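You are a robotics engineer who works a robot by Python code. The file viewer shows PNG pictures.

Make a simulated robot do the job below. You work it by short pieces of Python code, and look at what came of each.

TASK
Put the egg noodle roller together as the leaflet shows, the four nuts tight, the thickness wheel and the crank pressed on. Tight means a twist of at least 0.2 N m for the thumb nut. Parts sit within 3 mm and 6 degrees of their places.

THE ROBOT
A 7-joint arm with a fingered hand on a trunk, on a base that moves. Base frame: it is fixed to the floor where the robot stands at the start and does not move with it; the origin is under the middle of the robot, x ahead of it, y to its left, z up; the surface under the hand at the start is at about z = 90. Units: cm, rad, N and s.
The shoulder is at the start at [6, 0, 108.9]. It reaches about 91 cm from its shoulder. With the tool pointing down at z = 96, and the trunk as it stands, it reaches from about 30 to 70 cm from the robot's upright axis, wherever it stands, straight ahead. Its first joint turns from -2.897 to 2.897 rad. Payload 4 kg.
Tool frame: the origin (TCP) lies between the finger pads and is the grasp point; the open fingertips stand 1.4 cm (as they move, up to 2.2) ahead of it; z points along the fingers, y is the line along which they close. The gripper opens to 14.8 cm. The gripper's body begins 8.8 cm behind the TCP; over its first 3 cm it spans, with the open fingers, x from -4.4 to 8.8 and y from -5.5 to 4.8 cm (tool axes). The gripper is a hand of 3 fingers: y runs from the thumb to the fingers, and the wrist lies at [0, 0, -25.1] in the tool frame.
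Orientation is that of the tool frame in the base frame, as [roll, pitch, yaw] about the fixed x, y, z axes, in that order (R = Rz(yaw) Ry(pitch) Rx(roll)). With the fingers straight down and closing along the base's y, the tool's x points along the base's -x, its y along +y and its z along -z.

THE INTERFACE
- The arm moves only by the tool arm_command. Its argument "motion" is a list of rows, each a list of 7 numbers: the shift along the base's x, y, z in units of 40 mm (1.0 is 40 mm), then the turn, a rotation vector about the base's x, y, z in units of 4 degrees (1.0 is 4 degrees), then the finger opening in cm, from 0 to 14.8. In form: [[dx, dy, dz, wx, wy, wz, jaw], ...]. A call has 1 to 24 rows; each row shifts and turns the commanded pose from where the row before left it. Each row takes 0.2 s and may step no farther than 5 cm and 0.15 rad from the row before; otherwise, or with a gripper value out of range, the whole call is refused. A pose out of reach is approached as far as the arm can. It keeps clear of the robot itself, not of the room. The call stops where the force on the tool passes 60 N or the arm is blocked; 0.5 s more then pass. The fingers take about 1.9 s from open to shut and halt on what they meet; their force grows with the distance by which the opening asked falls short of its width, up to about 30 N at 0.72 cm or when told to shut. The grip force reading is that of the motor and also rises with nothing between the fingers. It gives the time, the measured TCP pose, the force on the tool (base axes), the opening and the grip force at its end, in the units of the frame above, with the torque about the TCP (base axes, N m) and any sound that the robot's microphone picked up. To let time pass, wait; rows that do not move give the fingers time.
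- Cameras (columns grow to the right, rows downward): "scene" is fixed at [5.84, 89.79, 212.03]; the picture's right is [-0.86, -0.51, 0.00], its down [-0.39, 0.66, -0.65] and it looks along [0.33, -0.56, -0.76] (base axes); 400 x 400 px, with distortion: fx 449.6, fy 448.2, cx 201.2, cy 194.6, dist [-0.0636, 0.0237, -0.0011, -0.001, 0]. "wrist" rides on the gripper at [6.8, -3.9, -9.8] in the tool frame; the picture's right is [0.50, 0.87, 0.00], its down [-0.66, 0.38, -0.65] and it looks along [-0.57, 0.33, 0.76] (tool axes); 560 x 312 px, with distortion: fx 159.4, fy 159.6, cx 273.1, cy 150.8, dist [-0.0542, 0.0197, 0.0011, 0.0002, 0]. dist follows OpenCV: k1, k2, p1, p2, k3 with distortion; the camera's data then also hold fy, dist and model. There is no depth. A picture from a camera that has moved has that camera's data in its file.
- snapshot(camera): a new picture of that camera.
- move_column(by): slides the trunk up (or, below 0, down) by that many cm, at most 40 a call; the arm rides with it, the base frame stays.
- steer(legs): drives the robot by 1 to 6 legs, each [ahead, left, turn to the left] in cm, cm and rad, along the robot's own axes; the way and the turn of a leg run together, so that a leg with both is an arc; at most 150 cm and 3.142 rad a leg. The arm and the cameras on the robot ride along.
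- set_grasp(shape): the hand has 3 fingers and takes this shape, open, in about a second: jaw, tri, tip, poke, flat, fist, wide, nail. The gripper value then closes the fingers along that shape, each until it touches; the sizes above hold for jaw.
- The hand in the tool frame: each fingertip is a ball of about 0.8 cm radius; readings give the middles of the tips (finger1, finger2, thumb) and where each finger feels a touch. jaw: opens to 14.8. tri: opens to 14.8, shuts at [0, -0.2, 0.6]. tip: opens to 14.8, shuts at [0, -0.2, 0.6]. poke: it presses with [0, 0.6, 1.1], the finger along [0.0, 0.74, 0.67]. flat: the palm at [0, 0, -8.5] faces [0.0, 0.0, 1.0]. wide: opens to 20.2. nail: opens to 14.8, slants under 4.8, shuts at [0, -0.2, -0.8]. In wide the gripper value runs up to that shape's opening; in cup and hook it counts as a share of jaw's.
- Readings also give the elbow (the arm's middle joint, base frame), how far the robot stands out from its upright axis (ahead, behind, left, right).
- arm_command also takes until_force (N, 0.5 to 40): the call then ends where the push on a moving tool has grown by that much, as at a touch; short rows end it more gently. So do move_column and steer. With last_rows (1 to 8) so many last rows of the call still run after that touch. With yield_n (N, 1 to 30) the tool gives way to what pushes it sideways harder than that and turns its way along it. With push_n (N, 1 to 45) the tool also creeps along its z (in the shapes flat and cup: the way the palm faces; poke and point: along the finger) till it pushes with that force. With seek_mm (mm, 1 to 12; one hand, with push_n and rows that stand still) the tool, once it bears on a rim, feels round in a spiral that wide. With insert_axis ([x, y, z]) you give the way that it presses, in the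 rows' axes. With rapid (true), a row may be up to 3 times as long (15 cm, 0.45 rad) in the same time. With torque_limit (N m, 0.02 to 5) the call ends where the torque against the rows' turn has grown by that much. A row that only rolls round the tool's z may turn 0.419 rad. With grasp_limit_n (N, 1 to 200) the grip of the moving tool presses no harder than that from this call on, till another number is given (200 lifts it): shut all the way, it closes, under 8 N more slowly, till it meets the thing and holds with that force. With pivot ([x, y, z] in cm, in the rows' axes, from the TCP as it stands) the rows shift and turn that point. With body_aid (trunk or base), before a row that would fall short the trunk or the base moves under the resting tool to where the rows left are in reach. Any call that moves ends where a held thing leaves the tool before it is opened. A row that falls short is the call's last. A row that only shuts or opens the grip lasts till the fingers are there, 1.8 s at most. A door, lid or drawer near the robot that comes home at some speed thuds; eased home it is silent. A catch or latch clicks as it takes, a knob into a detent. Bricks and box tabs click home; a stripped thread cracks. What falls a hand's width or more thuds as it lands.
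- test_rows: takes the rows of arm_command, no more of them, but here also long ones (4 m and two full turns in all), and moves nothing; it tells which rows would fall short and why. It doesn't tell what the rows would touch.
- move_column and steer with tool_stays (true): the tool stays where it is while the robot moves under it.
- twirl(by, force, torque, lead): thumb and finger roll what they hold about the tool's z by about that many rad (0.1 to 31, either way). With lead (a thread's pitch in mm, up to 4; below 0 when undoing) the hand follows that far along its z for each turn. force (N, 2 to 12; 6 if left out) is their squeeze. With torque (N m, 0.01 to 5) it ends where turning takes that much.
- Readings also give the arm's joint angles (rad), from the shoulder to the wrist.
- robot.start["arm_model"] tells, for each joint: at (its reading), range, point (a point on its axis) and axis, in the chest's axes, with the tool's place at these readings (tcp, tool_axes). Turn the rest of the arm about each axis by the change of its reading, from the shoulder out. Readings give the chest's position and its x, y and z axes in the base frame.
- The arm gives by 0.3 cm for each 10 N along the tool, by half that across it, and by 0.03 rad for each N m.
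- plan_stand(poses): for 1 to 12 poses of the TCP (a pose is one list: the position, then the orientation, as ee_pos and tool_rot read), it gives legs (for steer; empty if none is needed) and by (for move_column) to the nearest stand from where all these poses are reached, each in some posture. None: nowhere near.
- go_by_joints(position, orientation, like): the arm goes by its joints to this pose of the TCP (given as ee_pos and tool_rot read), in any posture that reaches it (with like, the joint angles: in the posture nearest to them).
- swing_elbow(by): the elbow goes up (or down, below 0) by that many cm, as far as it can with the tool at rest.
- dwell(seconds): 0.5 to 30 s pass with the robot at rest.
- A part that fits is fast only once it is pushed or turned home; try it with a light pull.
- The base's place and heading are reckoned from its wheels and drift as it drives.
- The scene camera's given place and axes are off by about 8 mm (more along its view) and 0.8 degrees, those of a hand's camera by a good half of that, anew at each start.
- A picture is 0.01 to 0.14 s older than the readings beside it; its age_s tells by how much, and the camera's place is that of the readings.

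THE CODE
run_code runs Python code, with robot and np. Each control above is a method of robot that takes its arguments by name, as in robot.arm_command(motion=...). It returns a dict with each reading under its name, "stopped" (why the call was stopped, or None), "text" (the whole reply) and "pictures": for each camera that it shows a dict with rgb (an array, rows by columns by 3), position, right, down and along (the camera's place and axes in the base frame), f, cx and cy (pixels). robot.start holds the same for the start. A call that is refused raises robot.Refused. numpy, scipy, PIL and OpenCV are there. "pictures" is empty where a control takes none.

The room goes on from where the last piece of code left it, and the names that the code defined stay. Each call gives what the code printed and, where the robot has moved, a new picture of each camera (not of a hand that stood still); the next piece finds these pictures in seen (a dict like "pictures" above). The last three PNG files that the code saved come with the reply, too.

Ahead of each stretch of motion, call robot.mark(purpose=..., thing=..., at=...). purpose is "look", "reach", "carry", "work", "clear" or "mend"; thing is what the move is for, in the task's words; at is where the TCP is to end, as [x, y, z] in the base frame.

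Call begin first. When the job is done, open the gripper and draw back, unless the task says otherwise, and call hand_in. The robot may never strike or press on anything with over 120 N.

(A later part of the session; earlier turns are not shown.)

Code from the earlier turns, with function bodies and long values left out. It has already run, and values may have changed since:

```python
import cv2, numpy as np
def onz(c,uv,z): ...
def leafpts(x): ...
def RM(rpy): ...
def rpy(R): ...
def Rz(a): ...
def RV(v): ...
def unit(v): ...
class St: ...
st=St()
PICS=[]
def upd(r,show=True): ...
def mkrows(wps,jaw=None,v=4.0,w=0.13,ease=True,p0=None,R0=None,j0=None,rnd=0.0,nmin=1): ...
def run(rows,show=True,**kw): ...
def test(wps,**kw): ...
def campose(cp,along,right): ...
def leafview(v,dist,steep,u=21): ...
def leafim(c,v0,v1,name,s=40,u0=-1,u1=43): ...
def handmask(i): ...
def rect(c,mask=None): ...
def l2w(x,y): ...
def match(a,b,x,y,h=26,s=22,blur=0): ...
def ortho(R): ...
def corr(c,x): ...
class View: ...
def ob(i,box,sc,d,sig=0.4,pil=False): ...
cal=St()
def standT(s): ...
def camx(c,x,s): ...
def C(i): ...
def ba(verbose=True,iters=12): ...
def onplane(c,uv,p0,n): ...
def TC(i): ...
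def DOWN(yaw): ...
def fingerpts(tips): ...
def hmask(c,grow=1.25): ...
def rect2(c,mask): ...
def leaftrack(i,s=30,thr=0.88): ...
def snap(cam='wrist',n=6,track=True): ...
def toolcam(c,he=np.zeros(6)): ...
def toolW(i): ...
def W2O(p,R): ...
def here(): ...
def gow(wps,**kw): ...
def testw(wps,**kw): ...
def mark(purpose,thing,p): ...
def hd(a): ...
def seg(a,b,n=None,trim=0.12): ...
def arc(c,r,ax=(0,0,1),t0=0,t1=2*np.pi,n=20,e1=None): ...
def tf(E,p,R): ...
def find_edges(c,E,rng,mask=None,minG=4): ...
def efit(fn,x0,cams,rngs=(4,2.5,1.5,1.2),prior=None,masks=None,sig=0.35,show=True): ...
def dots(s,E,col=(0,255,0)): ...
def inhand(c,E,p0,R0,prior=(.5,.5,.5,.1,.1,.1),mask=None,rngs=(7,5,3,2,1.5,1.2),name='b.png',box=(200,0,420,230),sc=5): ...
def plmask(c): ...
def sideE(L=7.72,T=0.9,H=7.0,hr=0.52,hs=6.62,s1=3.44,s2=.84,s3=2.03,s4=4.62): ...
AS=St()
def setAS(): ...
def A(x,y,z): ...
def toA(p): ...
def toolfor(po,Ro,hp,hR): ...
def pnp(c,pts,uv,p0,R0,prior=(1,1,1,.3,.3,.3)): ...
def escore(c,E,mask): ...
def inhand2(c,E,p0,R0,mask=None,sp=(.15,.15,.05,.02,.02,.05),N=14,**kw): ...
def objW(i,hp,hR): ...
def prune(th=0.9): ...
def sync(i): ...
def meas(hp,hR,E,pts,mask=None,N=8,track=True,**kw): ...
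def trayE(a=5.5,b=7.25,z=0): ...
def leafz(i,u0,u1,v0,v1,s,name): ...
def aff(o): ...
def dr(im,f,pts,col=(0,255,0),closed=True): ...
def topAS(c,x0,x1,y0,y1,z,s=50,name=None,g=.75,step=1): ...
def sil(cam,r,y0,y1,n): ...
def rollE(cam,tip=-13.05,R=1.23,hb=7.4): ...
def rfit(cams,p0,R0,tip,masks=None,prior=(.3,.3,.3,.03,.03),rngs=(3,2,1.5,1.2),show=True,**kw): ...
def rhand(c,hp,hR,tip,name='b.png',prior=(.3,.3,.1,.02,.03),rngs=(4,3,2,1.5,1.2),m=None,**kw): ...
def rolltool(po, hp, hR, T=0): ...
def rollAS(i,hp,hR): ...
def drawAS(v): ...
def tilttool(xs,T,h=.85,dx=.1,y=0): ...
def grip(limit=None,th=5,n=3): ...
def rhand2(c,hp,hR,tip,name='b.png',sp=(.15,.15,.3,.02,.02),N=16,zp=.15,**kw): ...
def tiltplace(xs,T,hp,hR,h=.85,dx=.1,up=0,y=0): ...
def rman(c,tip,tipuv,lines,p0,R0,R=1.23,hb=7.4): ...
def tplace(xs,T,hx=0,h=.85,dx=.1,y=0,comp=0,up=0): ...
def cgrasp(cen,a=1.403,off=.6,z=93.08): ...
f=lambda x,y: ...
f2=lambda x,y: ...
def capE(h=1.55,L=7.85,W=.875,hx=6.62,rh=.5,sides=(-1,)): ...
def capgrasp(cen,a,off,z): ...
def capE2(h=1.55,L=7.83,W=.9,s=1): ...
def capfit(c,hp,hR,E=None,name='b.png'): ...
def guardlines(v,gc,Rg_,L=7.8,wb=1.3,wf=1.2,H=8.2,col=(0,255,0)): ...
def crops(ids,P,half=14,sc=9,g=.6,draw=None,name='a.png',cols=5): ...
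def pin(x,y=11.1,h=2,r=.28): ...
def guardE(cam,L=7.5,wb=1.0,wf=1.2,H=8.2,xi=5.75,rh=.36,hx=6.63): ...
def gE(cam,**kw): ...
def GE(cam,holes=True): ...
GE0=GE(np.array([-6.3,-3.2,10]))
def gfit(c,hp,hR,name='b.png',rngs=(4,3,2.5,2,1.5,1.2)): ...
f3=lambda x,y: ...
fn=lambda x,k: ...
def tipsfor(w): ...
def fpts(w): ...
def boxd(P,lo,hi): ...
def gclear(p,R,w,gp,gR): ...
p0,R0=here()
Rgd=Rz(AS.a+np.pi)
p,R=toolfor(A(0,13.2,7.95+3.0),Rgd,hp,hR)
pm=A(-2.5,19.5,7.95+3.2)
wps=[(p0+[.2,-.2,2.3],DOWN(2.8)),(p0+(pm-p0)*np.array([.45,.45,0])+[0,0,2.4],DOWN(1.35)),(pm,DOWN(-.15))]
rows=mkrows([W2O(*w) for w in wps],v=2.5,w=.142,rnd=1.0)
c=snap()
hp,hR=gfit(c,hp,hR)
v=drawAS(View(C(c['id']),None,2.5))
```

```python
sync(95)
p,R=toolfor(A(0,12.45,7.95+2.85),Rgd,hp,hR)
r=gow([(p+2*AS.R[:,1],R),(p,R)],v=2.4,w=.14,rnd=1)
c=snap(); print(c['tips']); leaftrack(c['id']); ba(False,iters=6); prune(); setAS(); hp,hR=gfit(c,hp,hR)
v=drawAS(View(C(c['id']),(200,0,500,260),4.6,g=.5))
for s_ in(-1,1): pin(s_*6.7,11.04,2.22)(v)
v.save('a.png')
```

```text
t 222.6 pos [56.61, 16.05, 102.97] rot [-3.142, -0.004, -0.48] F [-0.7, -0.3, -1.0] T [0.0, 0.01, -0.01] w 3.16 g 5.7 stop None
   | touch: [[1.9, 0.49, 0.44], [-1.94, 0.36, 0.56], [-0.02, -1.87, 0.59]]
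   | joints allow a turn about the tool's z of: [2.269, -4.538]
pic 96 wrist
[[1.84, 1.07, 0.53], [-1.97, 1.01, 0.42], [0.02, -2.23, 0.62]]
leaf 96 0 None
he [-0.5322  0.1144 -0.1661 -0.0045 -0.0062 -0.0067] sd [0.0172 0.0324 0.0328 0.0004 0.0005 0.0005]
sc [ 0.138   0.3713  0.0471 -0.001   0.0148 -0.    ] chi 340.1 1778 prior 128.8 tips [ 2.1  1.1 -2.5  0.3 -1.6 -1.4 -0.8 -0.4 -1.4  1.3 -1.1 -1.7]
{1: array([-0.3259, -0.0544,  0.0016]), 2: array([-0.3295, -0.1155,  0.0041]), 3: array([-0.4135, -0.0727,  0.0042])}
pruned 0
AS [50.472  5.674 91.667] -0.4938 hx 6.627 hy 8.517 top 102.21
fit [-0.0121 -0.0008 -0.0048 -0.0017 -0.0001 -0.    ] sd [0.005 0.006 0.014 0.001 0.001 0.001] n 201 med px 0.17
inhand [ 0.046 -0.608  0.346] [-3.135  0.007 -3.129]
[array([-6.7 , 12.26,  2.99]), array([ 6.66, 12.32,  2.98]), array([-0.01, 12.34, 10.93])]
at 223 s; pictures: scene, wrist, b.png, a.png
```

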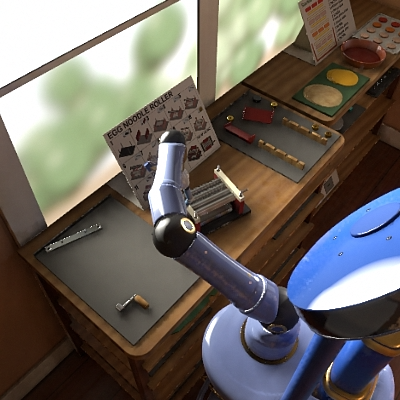

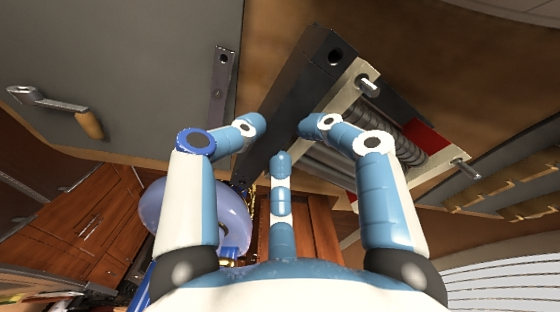

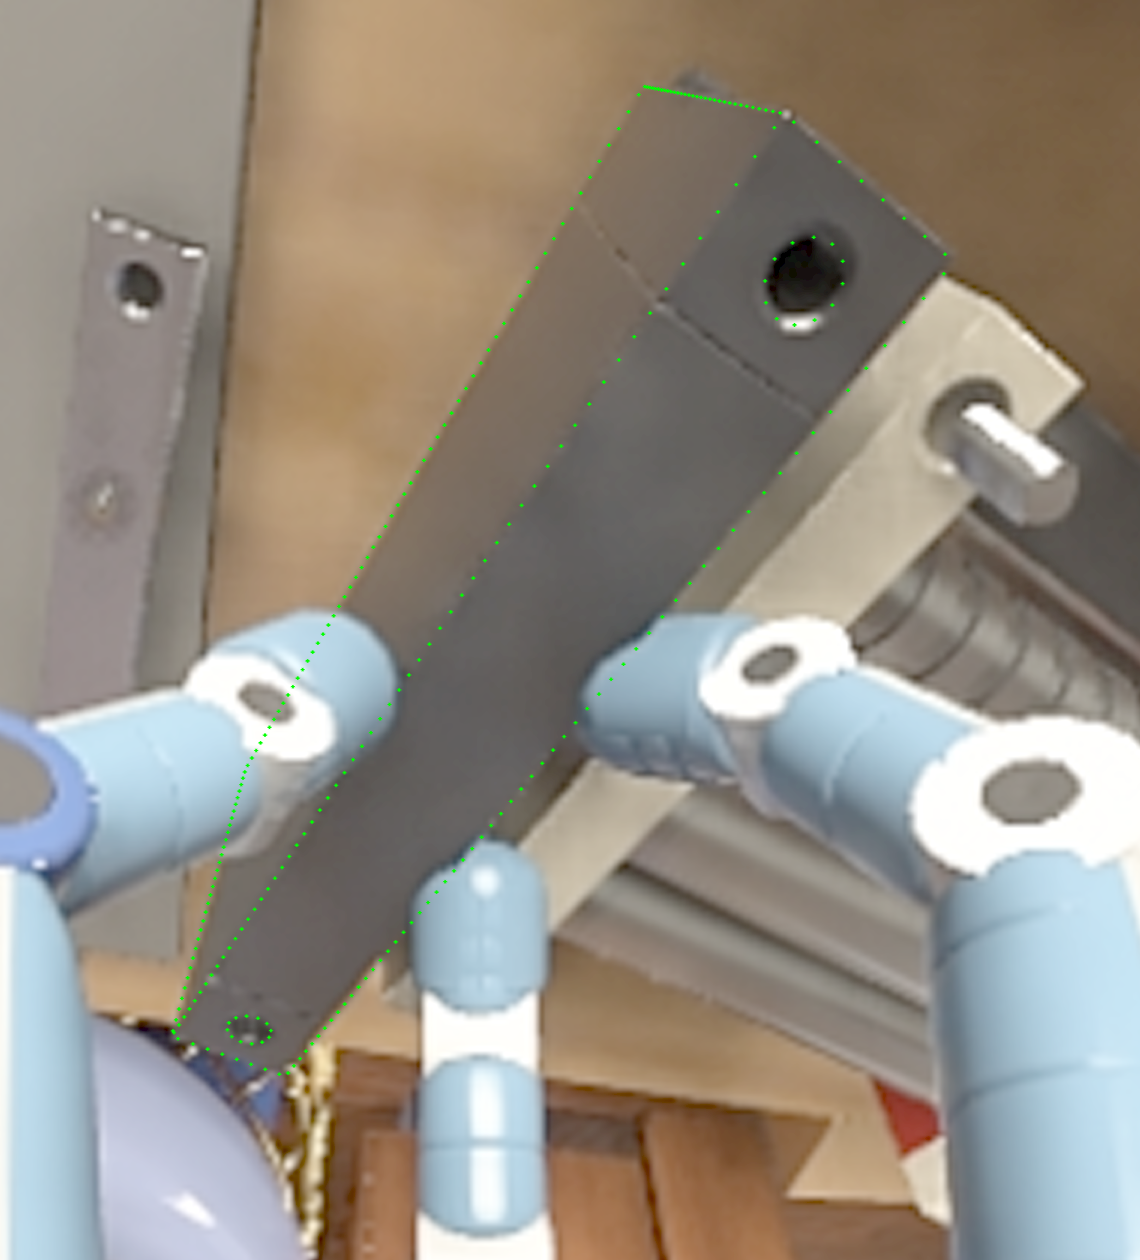

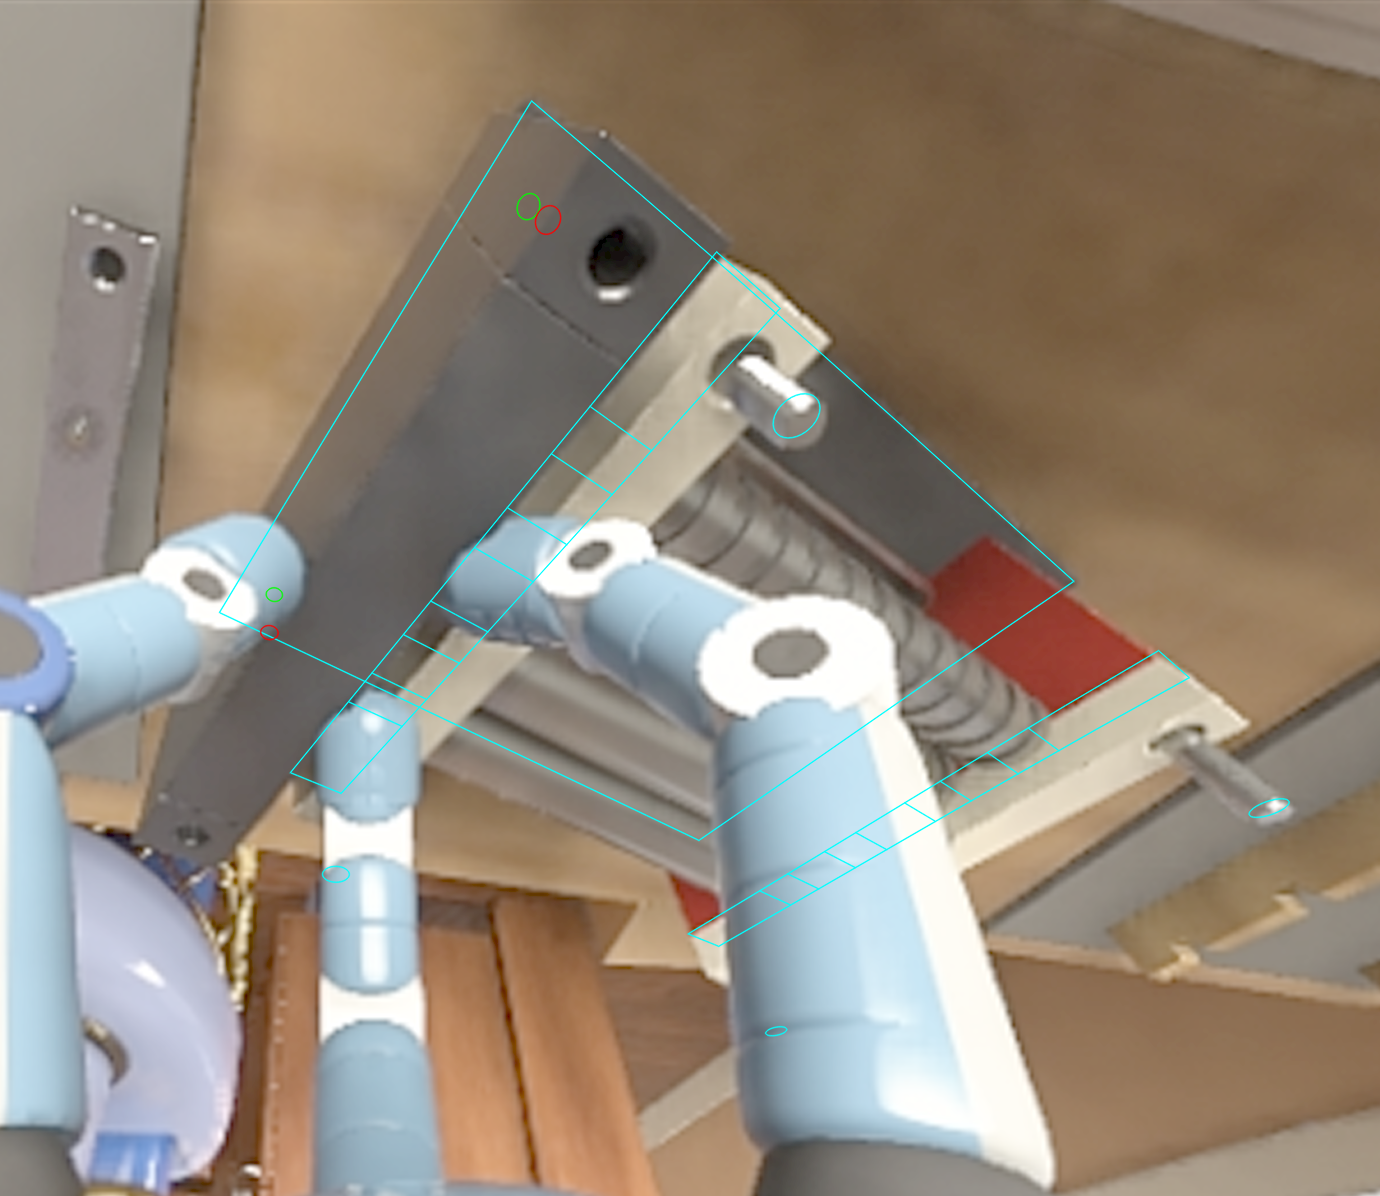

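```python
sync(96)
p1,R=toolfor(A(0.0,10.98,7.95+2.75),Rgd,hp,hR)
p2=p1-[0,0,1.55]
rows=mkrows([W2O(p1,R)],v=.5,ease=False)+mkrows([W2O(p2,R)],v=.4,ease=False,p0=W2O(p1,R)[0],R0=W2O(p1,R)[1])
r=run(rows,until_force=2.2)
c=snap(); print(c['tips']); hp,hR=gfit(c,hp,hR)
v=drawAS(View(C(c['id']),(200,0,500,260),4.6,g=.5))
for s_ in(-1,1): pin(s_*6.7,11.04,2.22)(v)
v.save('a.png')
```

```text
t 224.7 pos [56.07, 14.81, 101.35] rot [-3.134, -0.004, -0.49] F [-0.3, -0.5, 0.1] T [-0.02, 0.03, -0.02] w 3.15 g 6.0 stop stopped in row 7: the force on the tool changed by as much as was asked; the commanded pose now lies on the row's line, as far along as the tool got
   | touch: [[1.86, 0.49, 0.51], [-1.88, 0.46, 0.58], [-0.04, -1.79, 0.62]]
   | joints allow a turn about the tool's z of: [2.269, -4.538]
   | stopped in row 7: the force on the tool changed by as much as was asked; the commanded pose now lies on the row's line, as far along as the tool got
pic 97 wrist
[[1.84, 1.07, 0.53], [-1.97, 1.01, 0.42], [0.02, -2.23, 0.62]]
fit [-0.016  -0.0165 -0.031  -0.0152  0.0014 -0.004 ] sd [0.006 0.006 0.015 0.001 0.001 0.001] n 206 med px 0.2
inhand [ 0.03  -0.625  0.315] [-3.12   0.005 -3.133]
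[array([-6.62, 10.88,  1.48]), array([ 6.74, 10.88,  1.45]), array([ 0.08, 10.98,  9.41])]
at 225 s; pictures: scene, wrist, b.png, a.png
```

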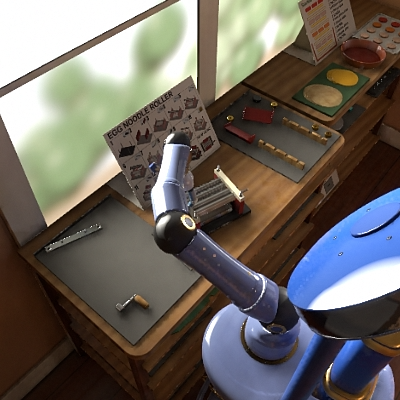

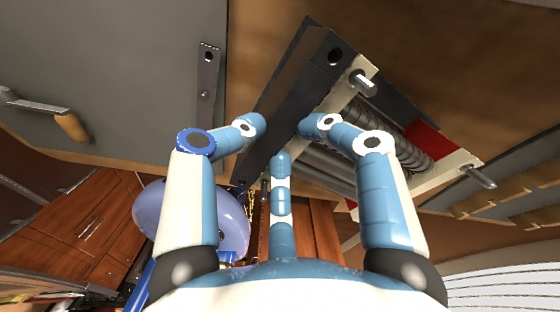

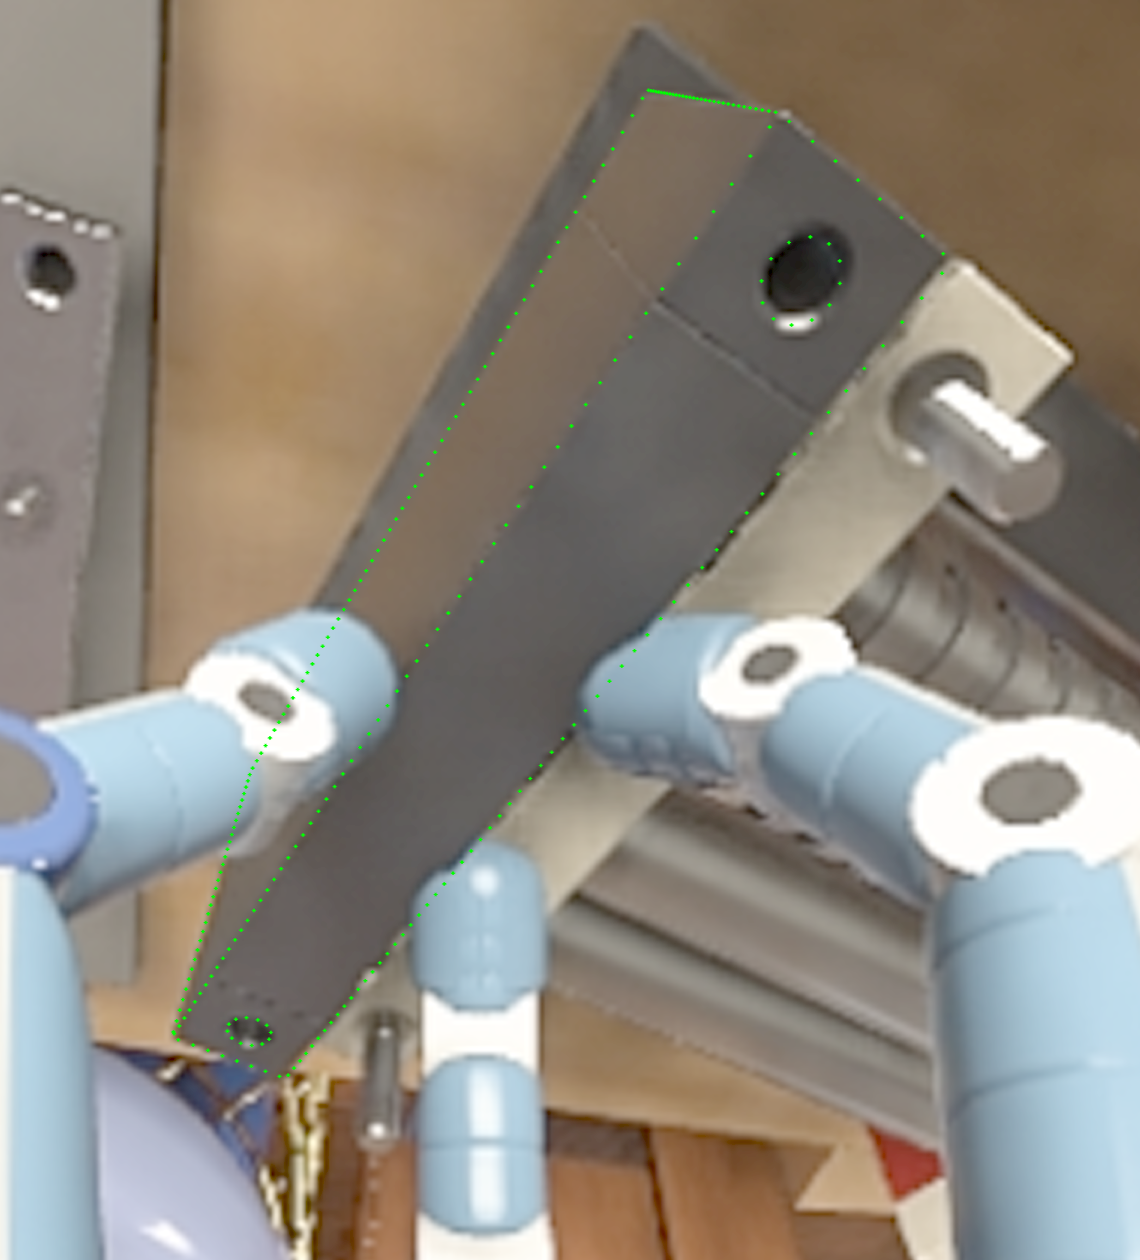

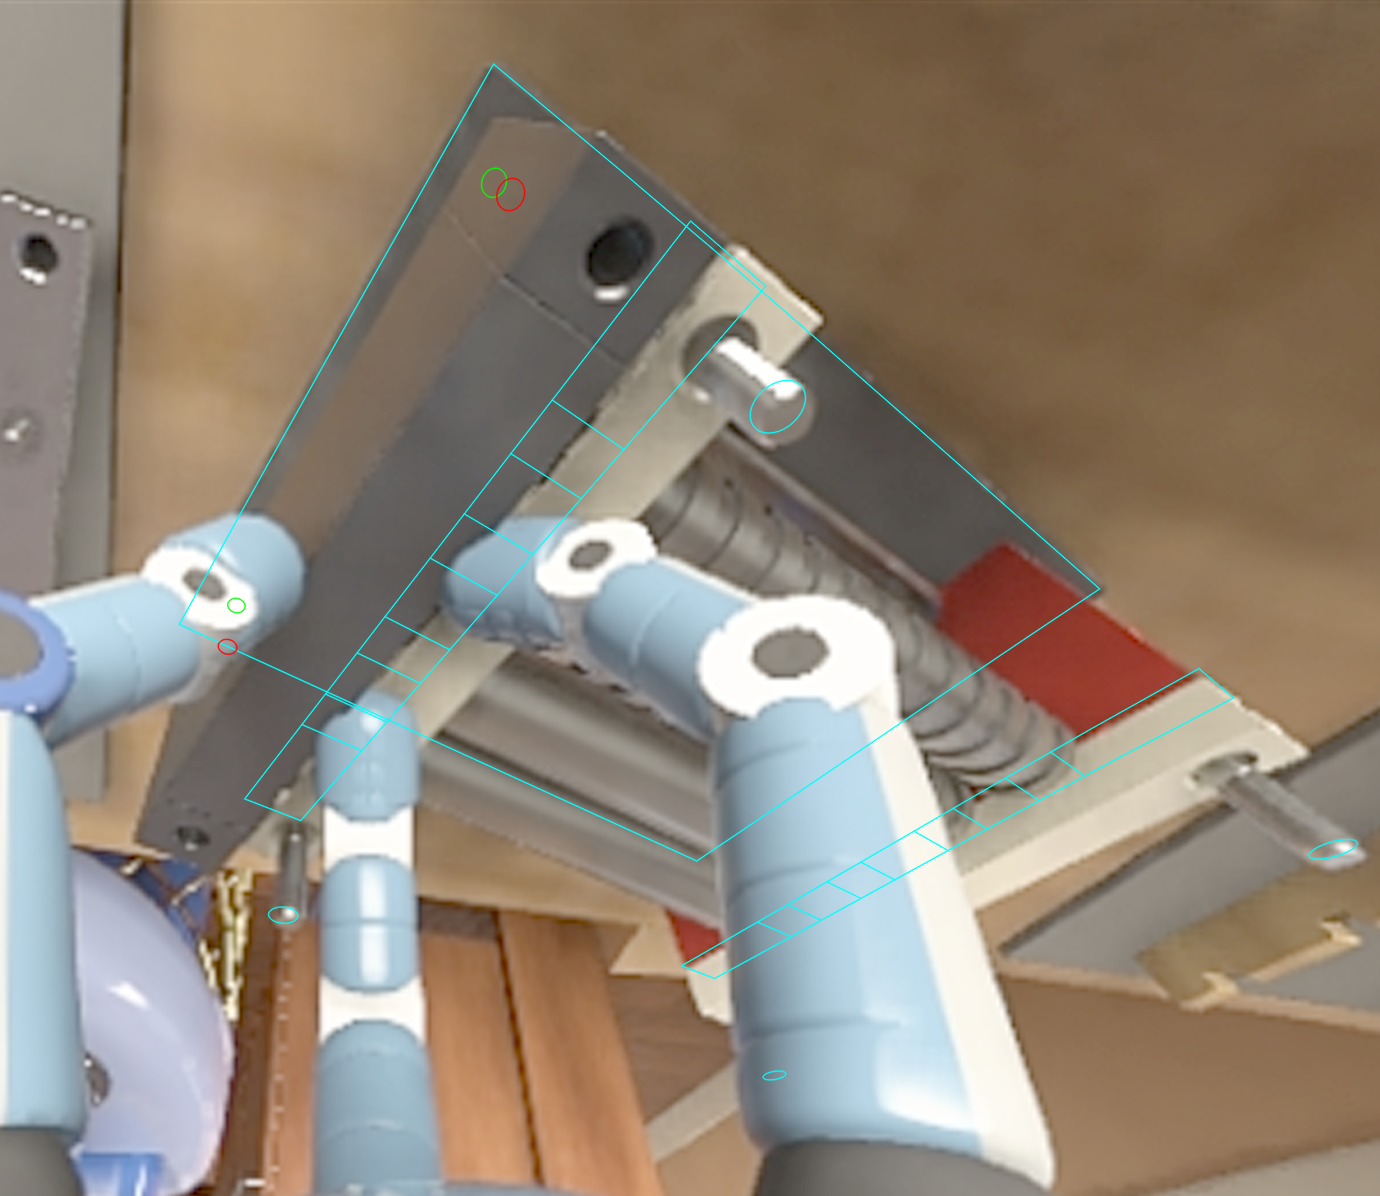

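```python
mark('clear','gear guard',here()[0]+[0,0,4])
r=run([[0,0,-.025,0,0,0,0],[0]*6+[3.7],[0]*6+[4.3],[0]*6+[4.3]])
c=snap(); cc=C(c['id'])
po,Ro=A(0,10.95,7.95),Rgd
fn=lambda x,k:tf(GE0,po+x[:3],RV(x[3:6])@Ro)
x=efit(fn,np.zeros(6),[cc],masks=[hmask(c,1.1)],prior=(.3,.3,.5,.05,.05,.05),rngs=(4,3,2.5,2,1.5,1.2))
print(toA(po+x[:3]))
View(cc,(200,10,390,220),6,g=.5).dots(fn(x,0)).save('a.png')
```

```text
t 226.5 pos [56.07, 14.95, 101.37] rot [-3.134, -0.004, -0.49] F [0.9, -0.4, 2.0] T [-0.01, 0.05, 0.02] w 4.37 g 0.0 stop None
   | mean force: [0.34, 0.2, 2.46]
   | touch: [-, [-2.23, 1.56, 1.43], -]
   | joints allow a turn about the tool's z of: [2.269, -4.538]
pic 98 wrist
fit [ 0.0051 -0.075   0.1041  0.0005  0.0017 -0.0011] sd [0.005 0.006 0.014 0.001 0.001 0.001] n 237 med px 0.15
[ 0.04001402 10.8863123   8.0541009 ]
at 226 s; pictures: scene, wrist, a.png
```

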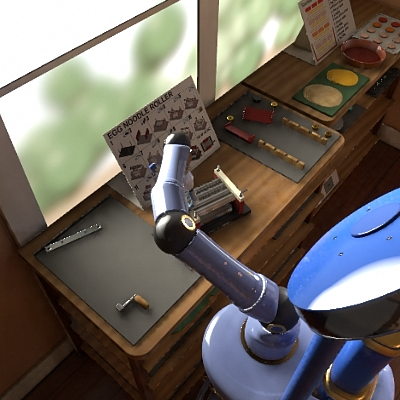

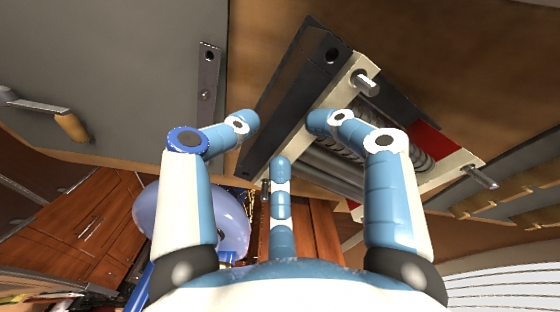

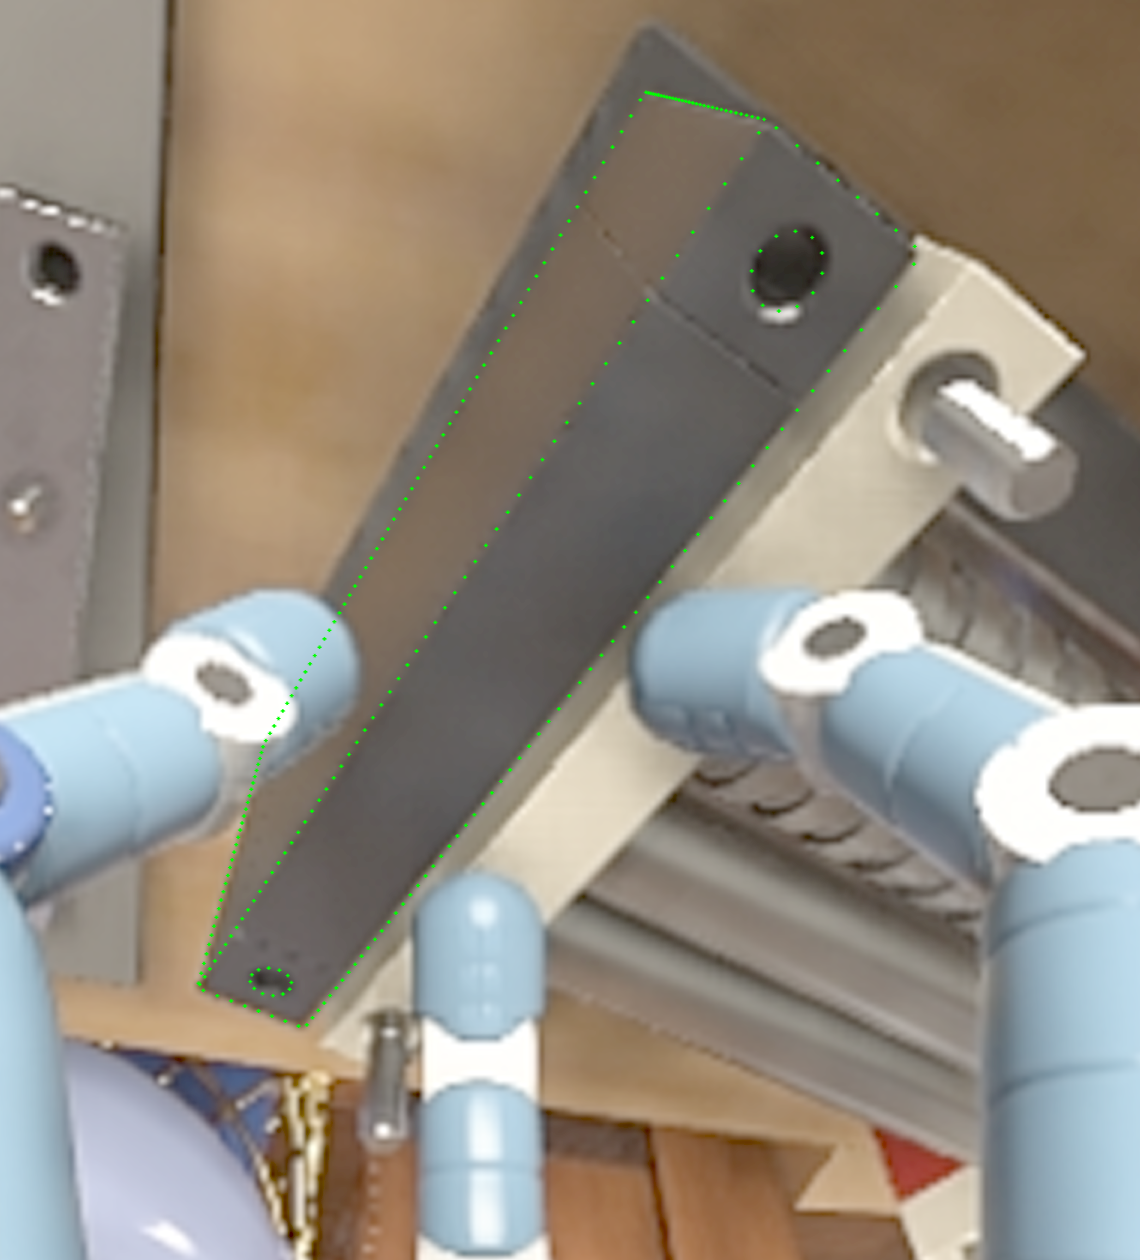

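```python
ob(86,(160,0),5,dict(t2n=(545,58)))
ob(91,(160,0),5,dict(t2n=(742,203)))
ob(98,(200,10),6,dict(t2b=(52,274)))
ob(96,(200,10),6,dict(t2b=(139,290)))
ob(69,(30,190),7,dict(t2n=(1129,529)))
ba(False,iters=6); prune(); setAS()
print(cal.X['t2n'],cal.X['t2b'],np.linalg.norm(cal.X['t2n']-cal.X['t2b']))
tc_=(cal.X['t2n']+cal.X['t2b'])/2; d=cal.X['t2b']-cal.X['t2n']; ta=np.arctan2(d[1],d[0]); print(tc_,ta)
def barlines(v,p,R,L=9.6,W=1.1,h=.7,px=4.3,ph=1.2):
    P=lambda x,y,z:p+R@np.array([x,y,z])
    for z in(0,-h): v.line([P(-L,-W,z),P(L,-W,z),P(L,W,z),P(-L,W,z)],(0,255,0) if z==0 else (255,0,0),True)
    for s in(-1,1):
        v.circ(P(s*8.515,0,0),.5,R[:,2]); v.circ(P(s*px,0,0),.25,R[:,2]); v.circ(P(s*px,0,ph),.25,R[:,2],col=(255,0,0))
    return v
barlines(View(C(92),(180,0,310,140),9,g=.7),tc_,Rz(ta)).save('a.png')
barlines(View(C(85),(330,0,470,130),9,g=.7),tc_,Rz(ta)).save('b.png')
barlines(View(C(98),(170,30,250,130),12,g=.7),tc_,Rz(ta)).save('c.png')
```

```text
he [-0.537   0.1111 -0.1713 -0.0044 -0.0063 -0.0066] sd [0.0167 0.0313 0.0321 0.0004 0.0005 0.0005]
sc [ 0.0872  0.3727  0.0619 -0.0009  0.0151  0.    ] chi 345.0 1788 prior 130.6 tips [ 2.2  1.1 -2.5  0.3 -1.5 -1.3 -0.7 -0.4 -1.3  1.4 -1.  -1.7]
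{1: array([-0.3254, -0.057 ,  0.0016]), 2: array([-0.33  , -0.1246,  0.0041]), 3: array([-0.4008, -0.0645,  0.0041])}
pruned 0
AS [50.466  5.669 91.669] -0.4938 hx 6.626 hy 8.518 top 102.21
[43.43482619 27.87609229 91.71528504] [59.77328397 23.01401207 91.53284582] 17.04753093847577
[51.60405508 25.44505218 91.62406543] -0.28923974298034916
at 226 s; pictures: a.png, b.png, c.png
```

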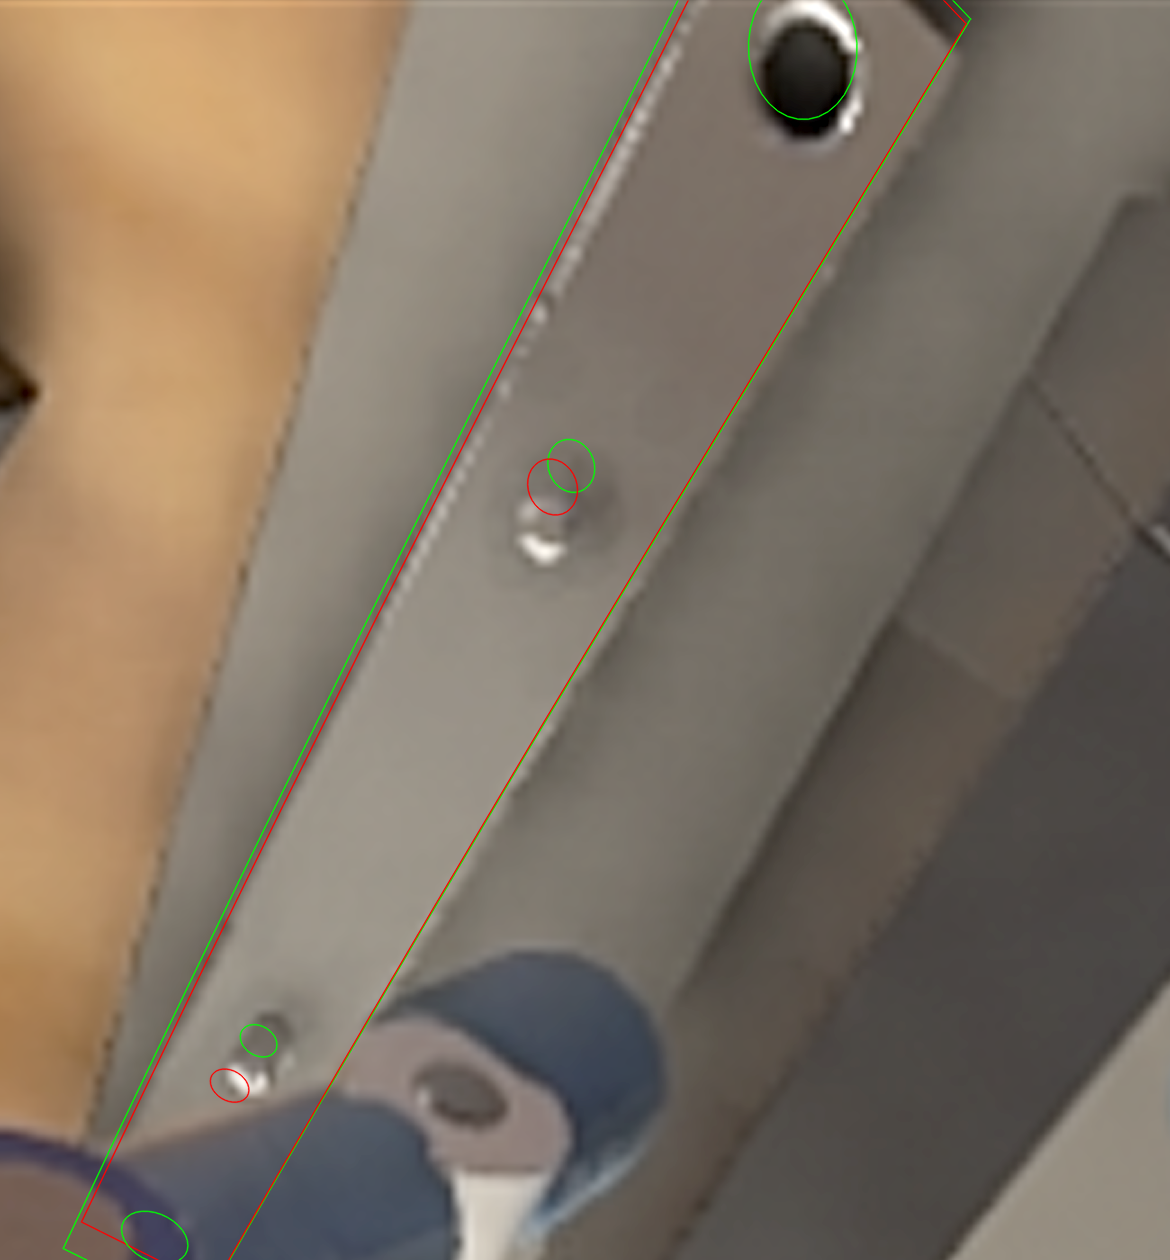

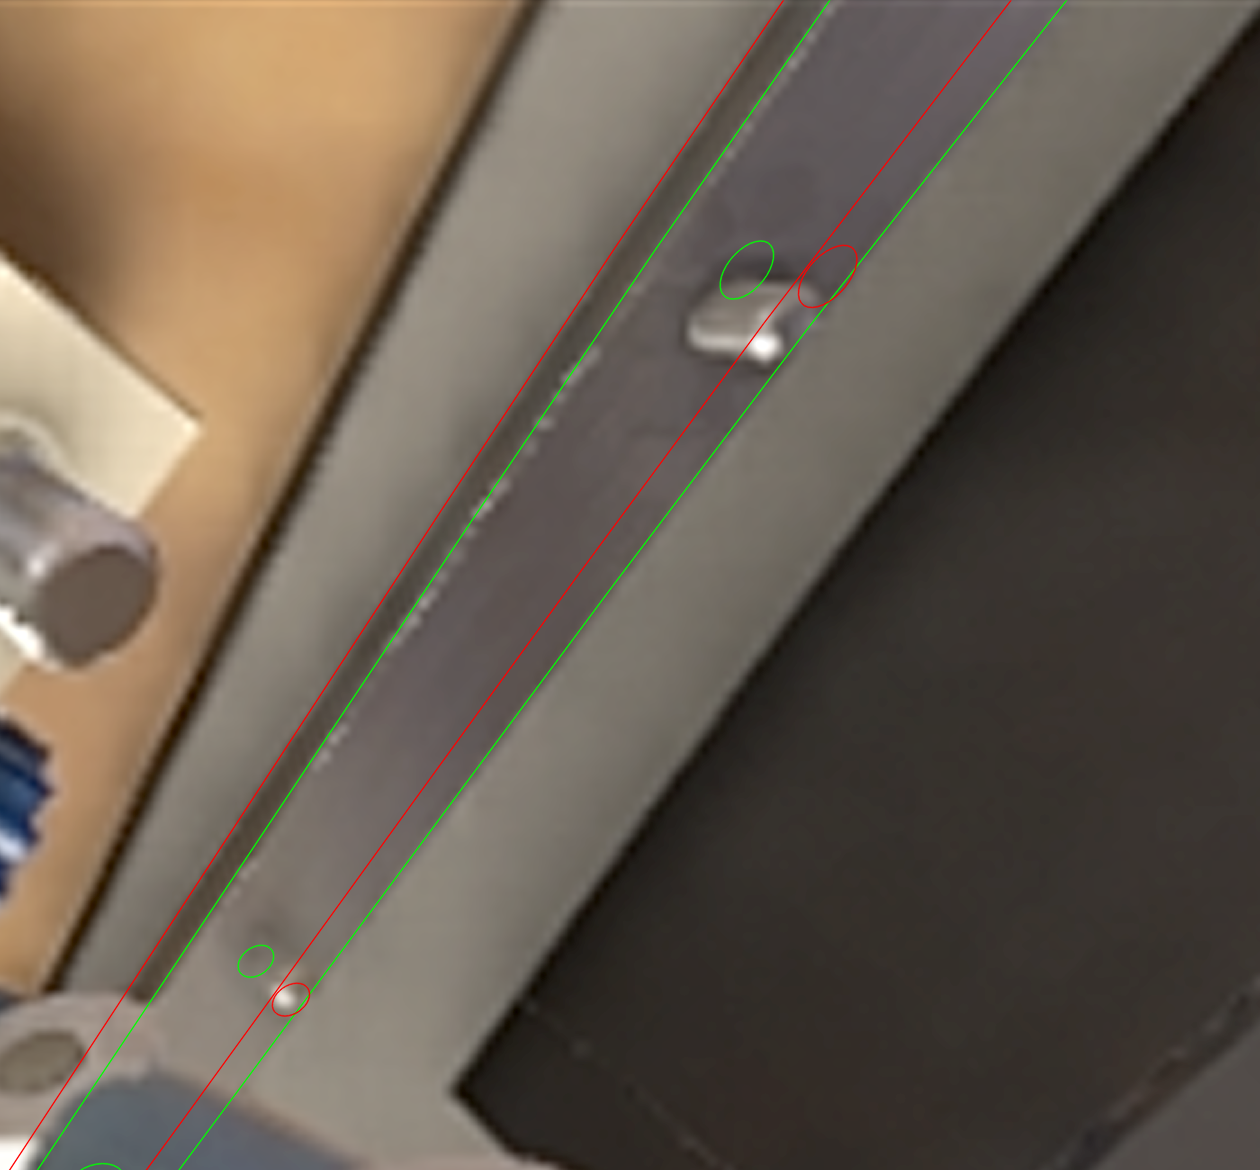

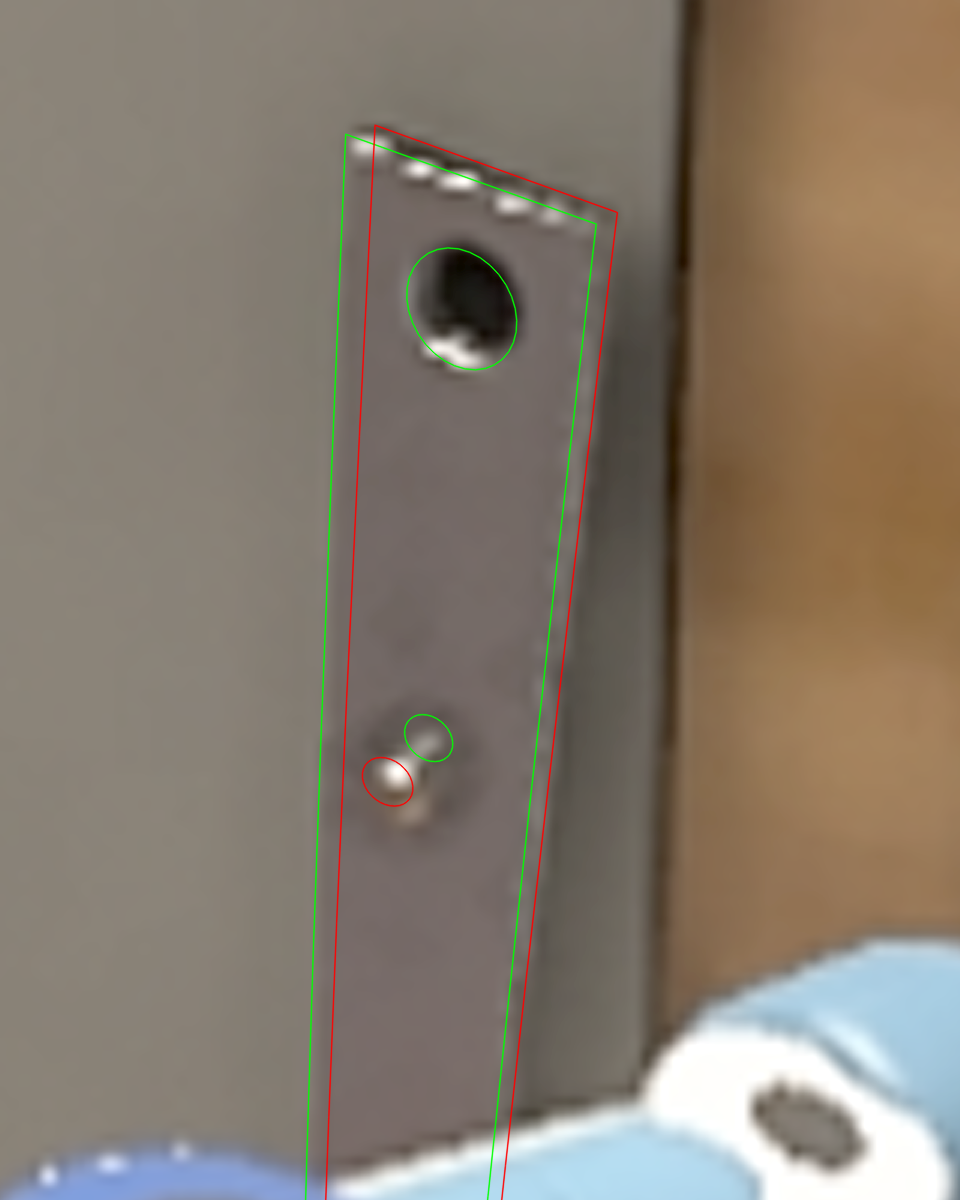

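```python
sync(98)
p0,R0=here()
Rg=DOWN(ta); ph=tc_+.5*Rg[:,1]; ph[2]=103.5
mark('reach','tie bar',np.r_[ph[:2],92])
r=gow([(p0+[0,0,3.2],R0,4.3),(ph,Rg,4.3)],v=3.5,rnd=1.5)
r=robot.set_grasp(shape='nail'); upd(r); print(r['text']); st.jaw=14.8
c=snap()
barlines(View(C(c['id']),None,2.5),tc_-[0,0,.1],Rz(ta),9.55,1.05,.6,3.9,.95).save('a.png')
```

```text
t 228.2 pos [52.05, 25.05, 103.55] rot [3.141, -0.012, -0.295] F [-0.2, 0.3, 0.2] T [-0.04, -0.03, -0.01] w 4.22 g 0.1 stop None
   | joints allow a turn about the tool's z of: [2.443, -4.363]
t 229.1 pos [52.05, 25.04, 103.56] rot [3.141, -0.01, -0.295] F [-0.3, -0.3, -0.1] T [-0.01, -0.01, -0.02] w 13.98 g 0.1 stop None
clock: 229.1
ee_pos: [52.05, 25.04, 103.56]
tool_rot: [3.141, -0.01, -0.295]
force: [-0.3, -0.3, -0.1]
ft_torque: [-0.01, -0.01, -0.02]
gripper_width: 13.98
gripper_force: 0.1
shape: nail
fingertips: [[7.0, 4.01, 0.56], [-6.98, 3.97, 0.55], [0.02, -8.23, 0.6]]
joint angles: [-0.78, 0.719, -1.545, 1.888, 0.752, 1.309, 0.888]
elbow: [32.09, 49.92, 134.37]
trunk travel left (down, up): [-52.4, 6.6]
robot x, y, heading: [7.7, 37.05, 0.004]
stands out: [54.8, 31.8, 32.0, 32.4]
chest position: [7.63, 36.98, 108.91]
chest axes: [[1.0, 0.0073, -0.0001], [-0.0073, 1.0, -0.0001], [0.0001, 0.0001, 1.0]]
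pic 99 wrist
at 229 s; pictures: scene, wrist, a.png
```

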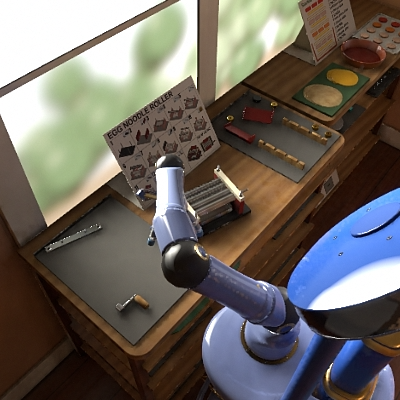

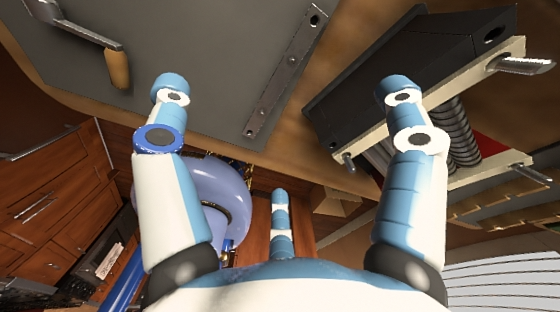

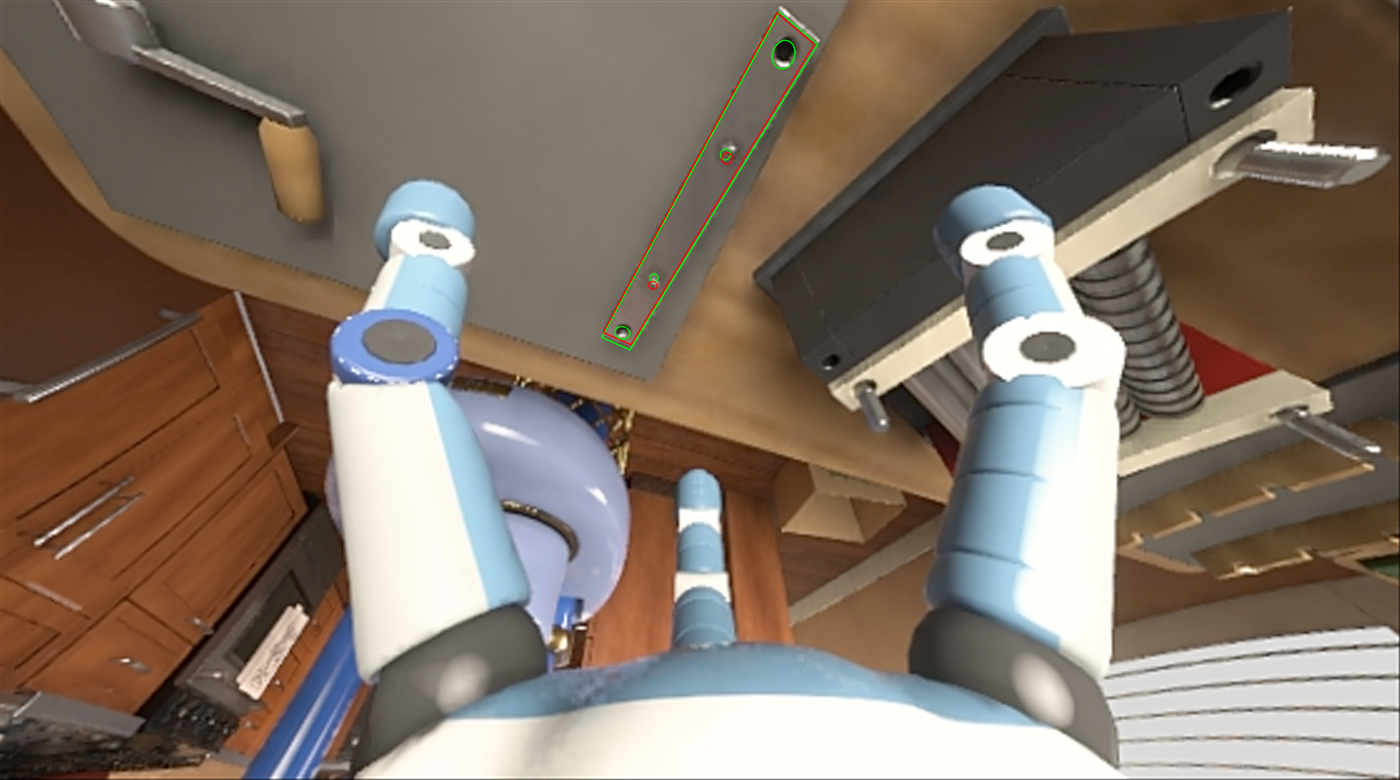

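```python
def barE(L=9.55,W=1.05,rh=.5,side=0,h=.6):
    E=[seg([-L,s*W,0],[L,s*W,0],n=60) for s in(-1,1)]+[seg([s*L,-W,0],[s*L,W,0],n=8) for s in(-1,1)]+[arc([s*8.517,0,0],rh,n=16) for s in(-1,1)]
    if side: E+=[seg([-L,side*W,-h],[L,side*W,-h],n=60)]
    return np.concatenate(E)
ids=[99,98,96,92,86]; cams=[C(i) for i in ids]; ms=[hmask(PICS[i]) for i in ids]
fn=lambda x,k:tf(barE(L=x[4],W=x[5],rh=x[6]),x[:3],Rz(x[3]))
xb=efit(fn,[tc_[0],tc_[1],91.5,ta,9.55,1.05,.5],cams,masks=ms,prior=(.3,.3,.3,.03,.2,.1,.1),rngs=(2.5,2,1.5,1.2))
cc=C(99)
e=onz(cc,[[843/2.5,10/2.5],[652/2.5,378/2.5]],90.85); print((e-xb[:3])@Rz(xb[3]))
sync(99)
Rg=DOWN(xb[3]); ph=xb[:3]+.5*Rg[:,1]; ph[2]=96
p0,R0=here()
rows=[[0]*6+[10.],[0]*6+[6.5],[0]*6+[4.2]]+mkrows([W2O(ph,Rg)+(4.2,)],v=1.6,j0=4.2)
r=run(rows); print(r['fingertips'])
c=snap(); cc=C(c['id'])
View(cc,(160,0,420,240),5,g=.7).dots(fn(xb,0)).save('a.png')
```

```text
fit [51.6768 25.4453 91.325  -0.2924  9.4943  1.1614  0.4493] sd [0.006 0.003 0.014 0.    0.008 0.003 0.006] n 538 med px 0.35
[[ 10.9956888   -1.36707732  -0.47501188]
 [-11.69354513  -3.86492263  -0.47501188]]
t 233.9 pos [51.95, 24.97, 96.06] rot [-3.141, 0.005, -0.298] F [0.1, 0.9, -0.9] T [-0.01, 0.01, 0.03] w 4.12 g 0.1 stop None
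   | joints allow a turn about the tool's z of: [2.443, -4.538]
[[2.43, 1.56, -0.69], [-2.5, 1.39, -0.8], [-0.03, -2.91, -0.71]]
pic 100 wrist
at 234 s; pictures: scene, wrist, a.png
```

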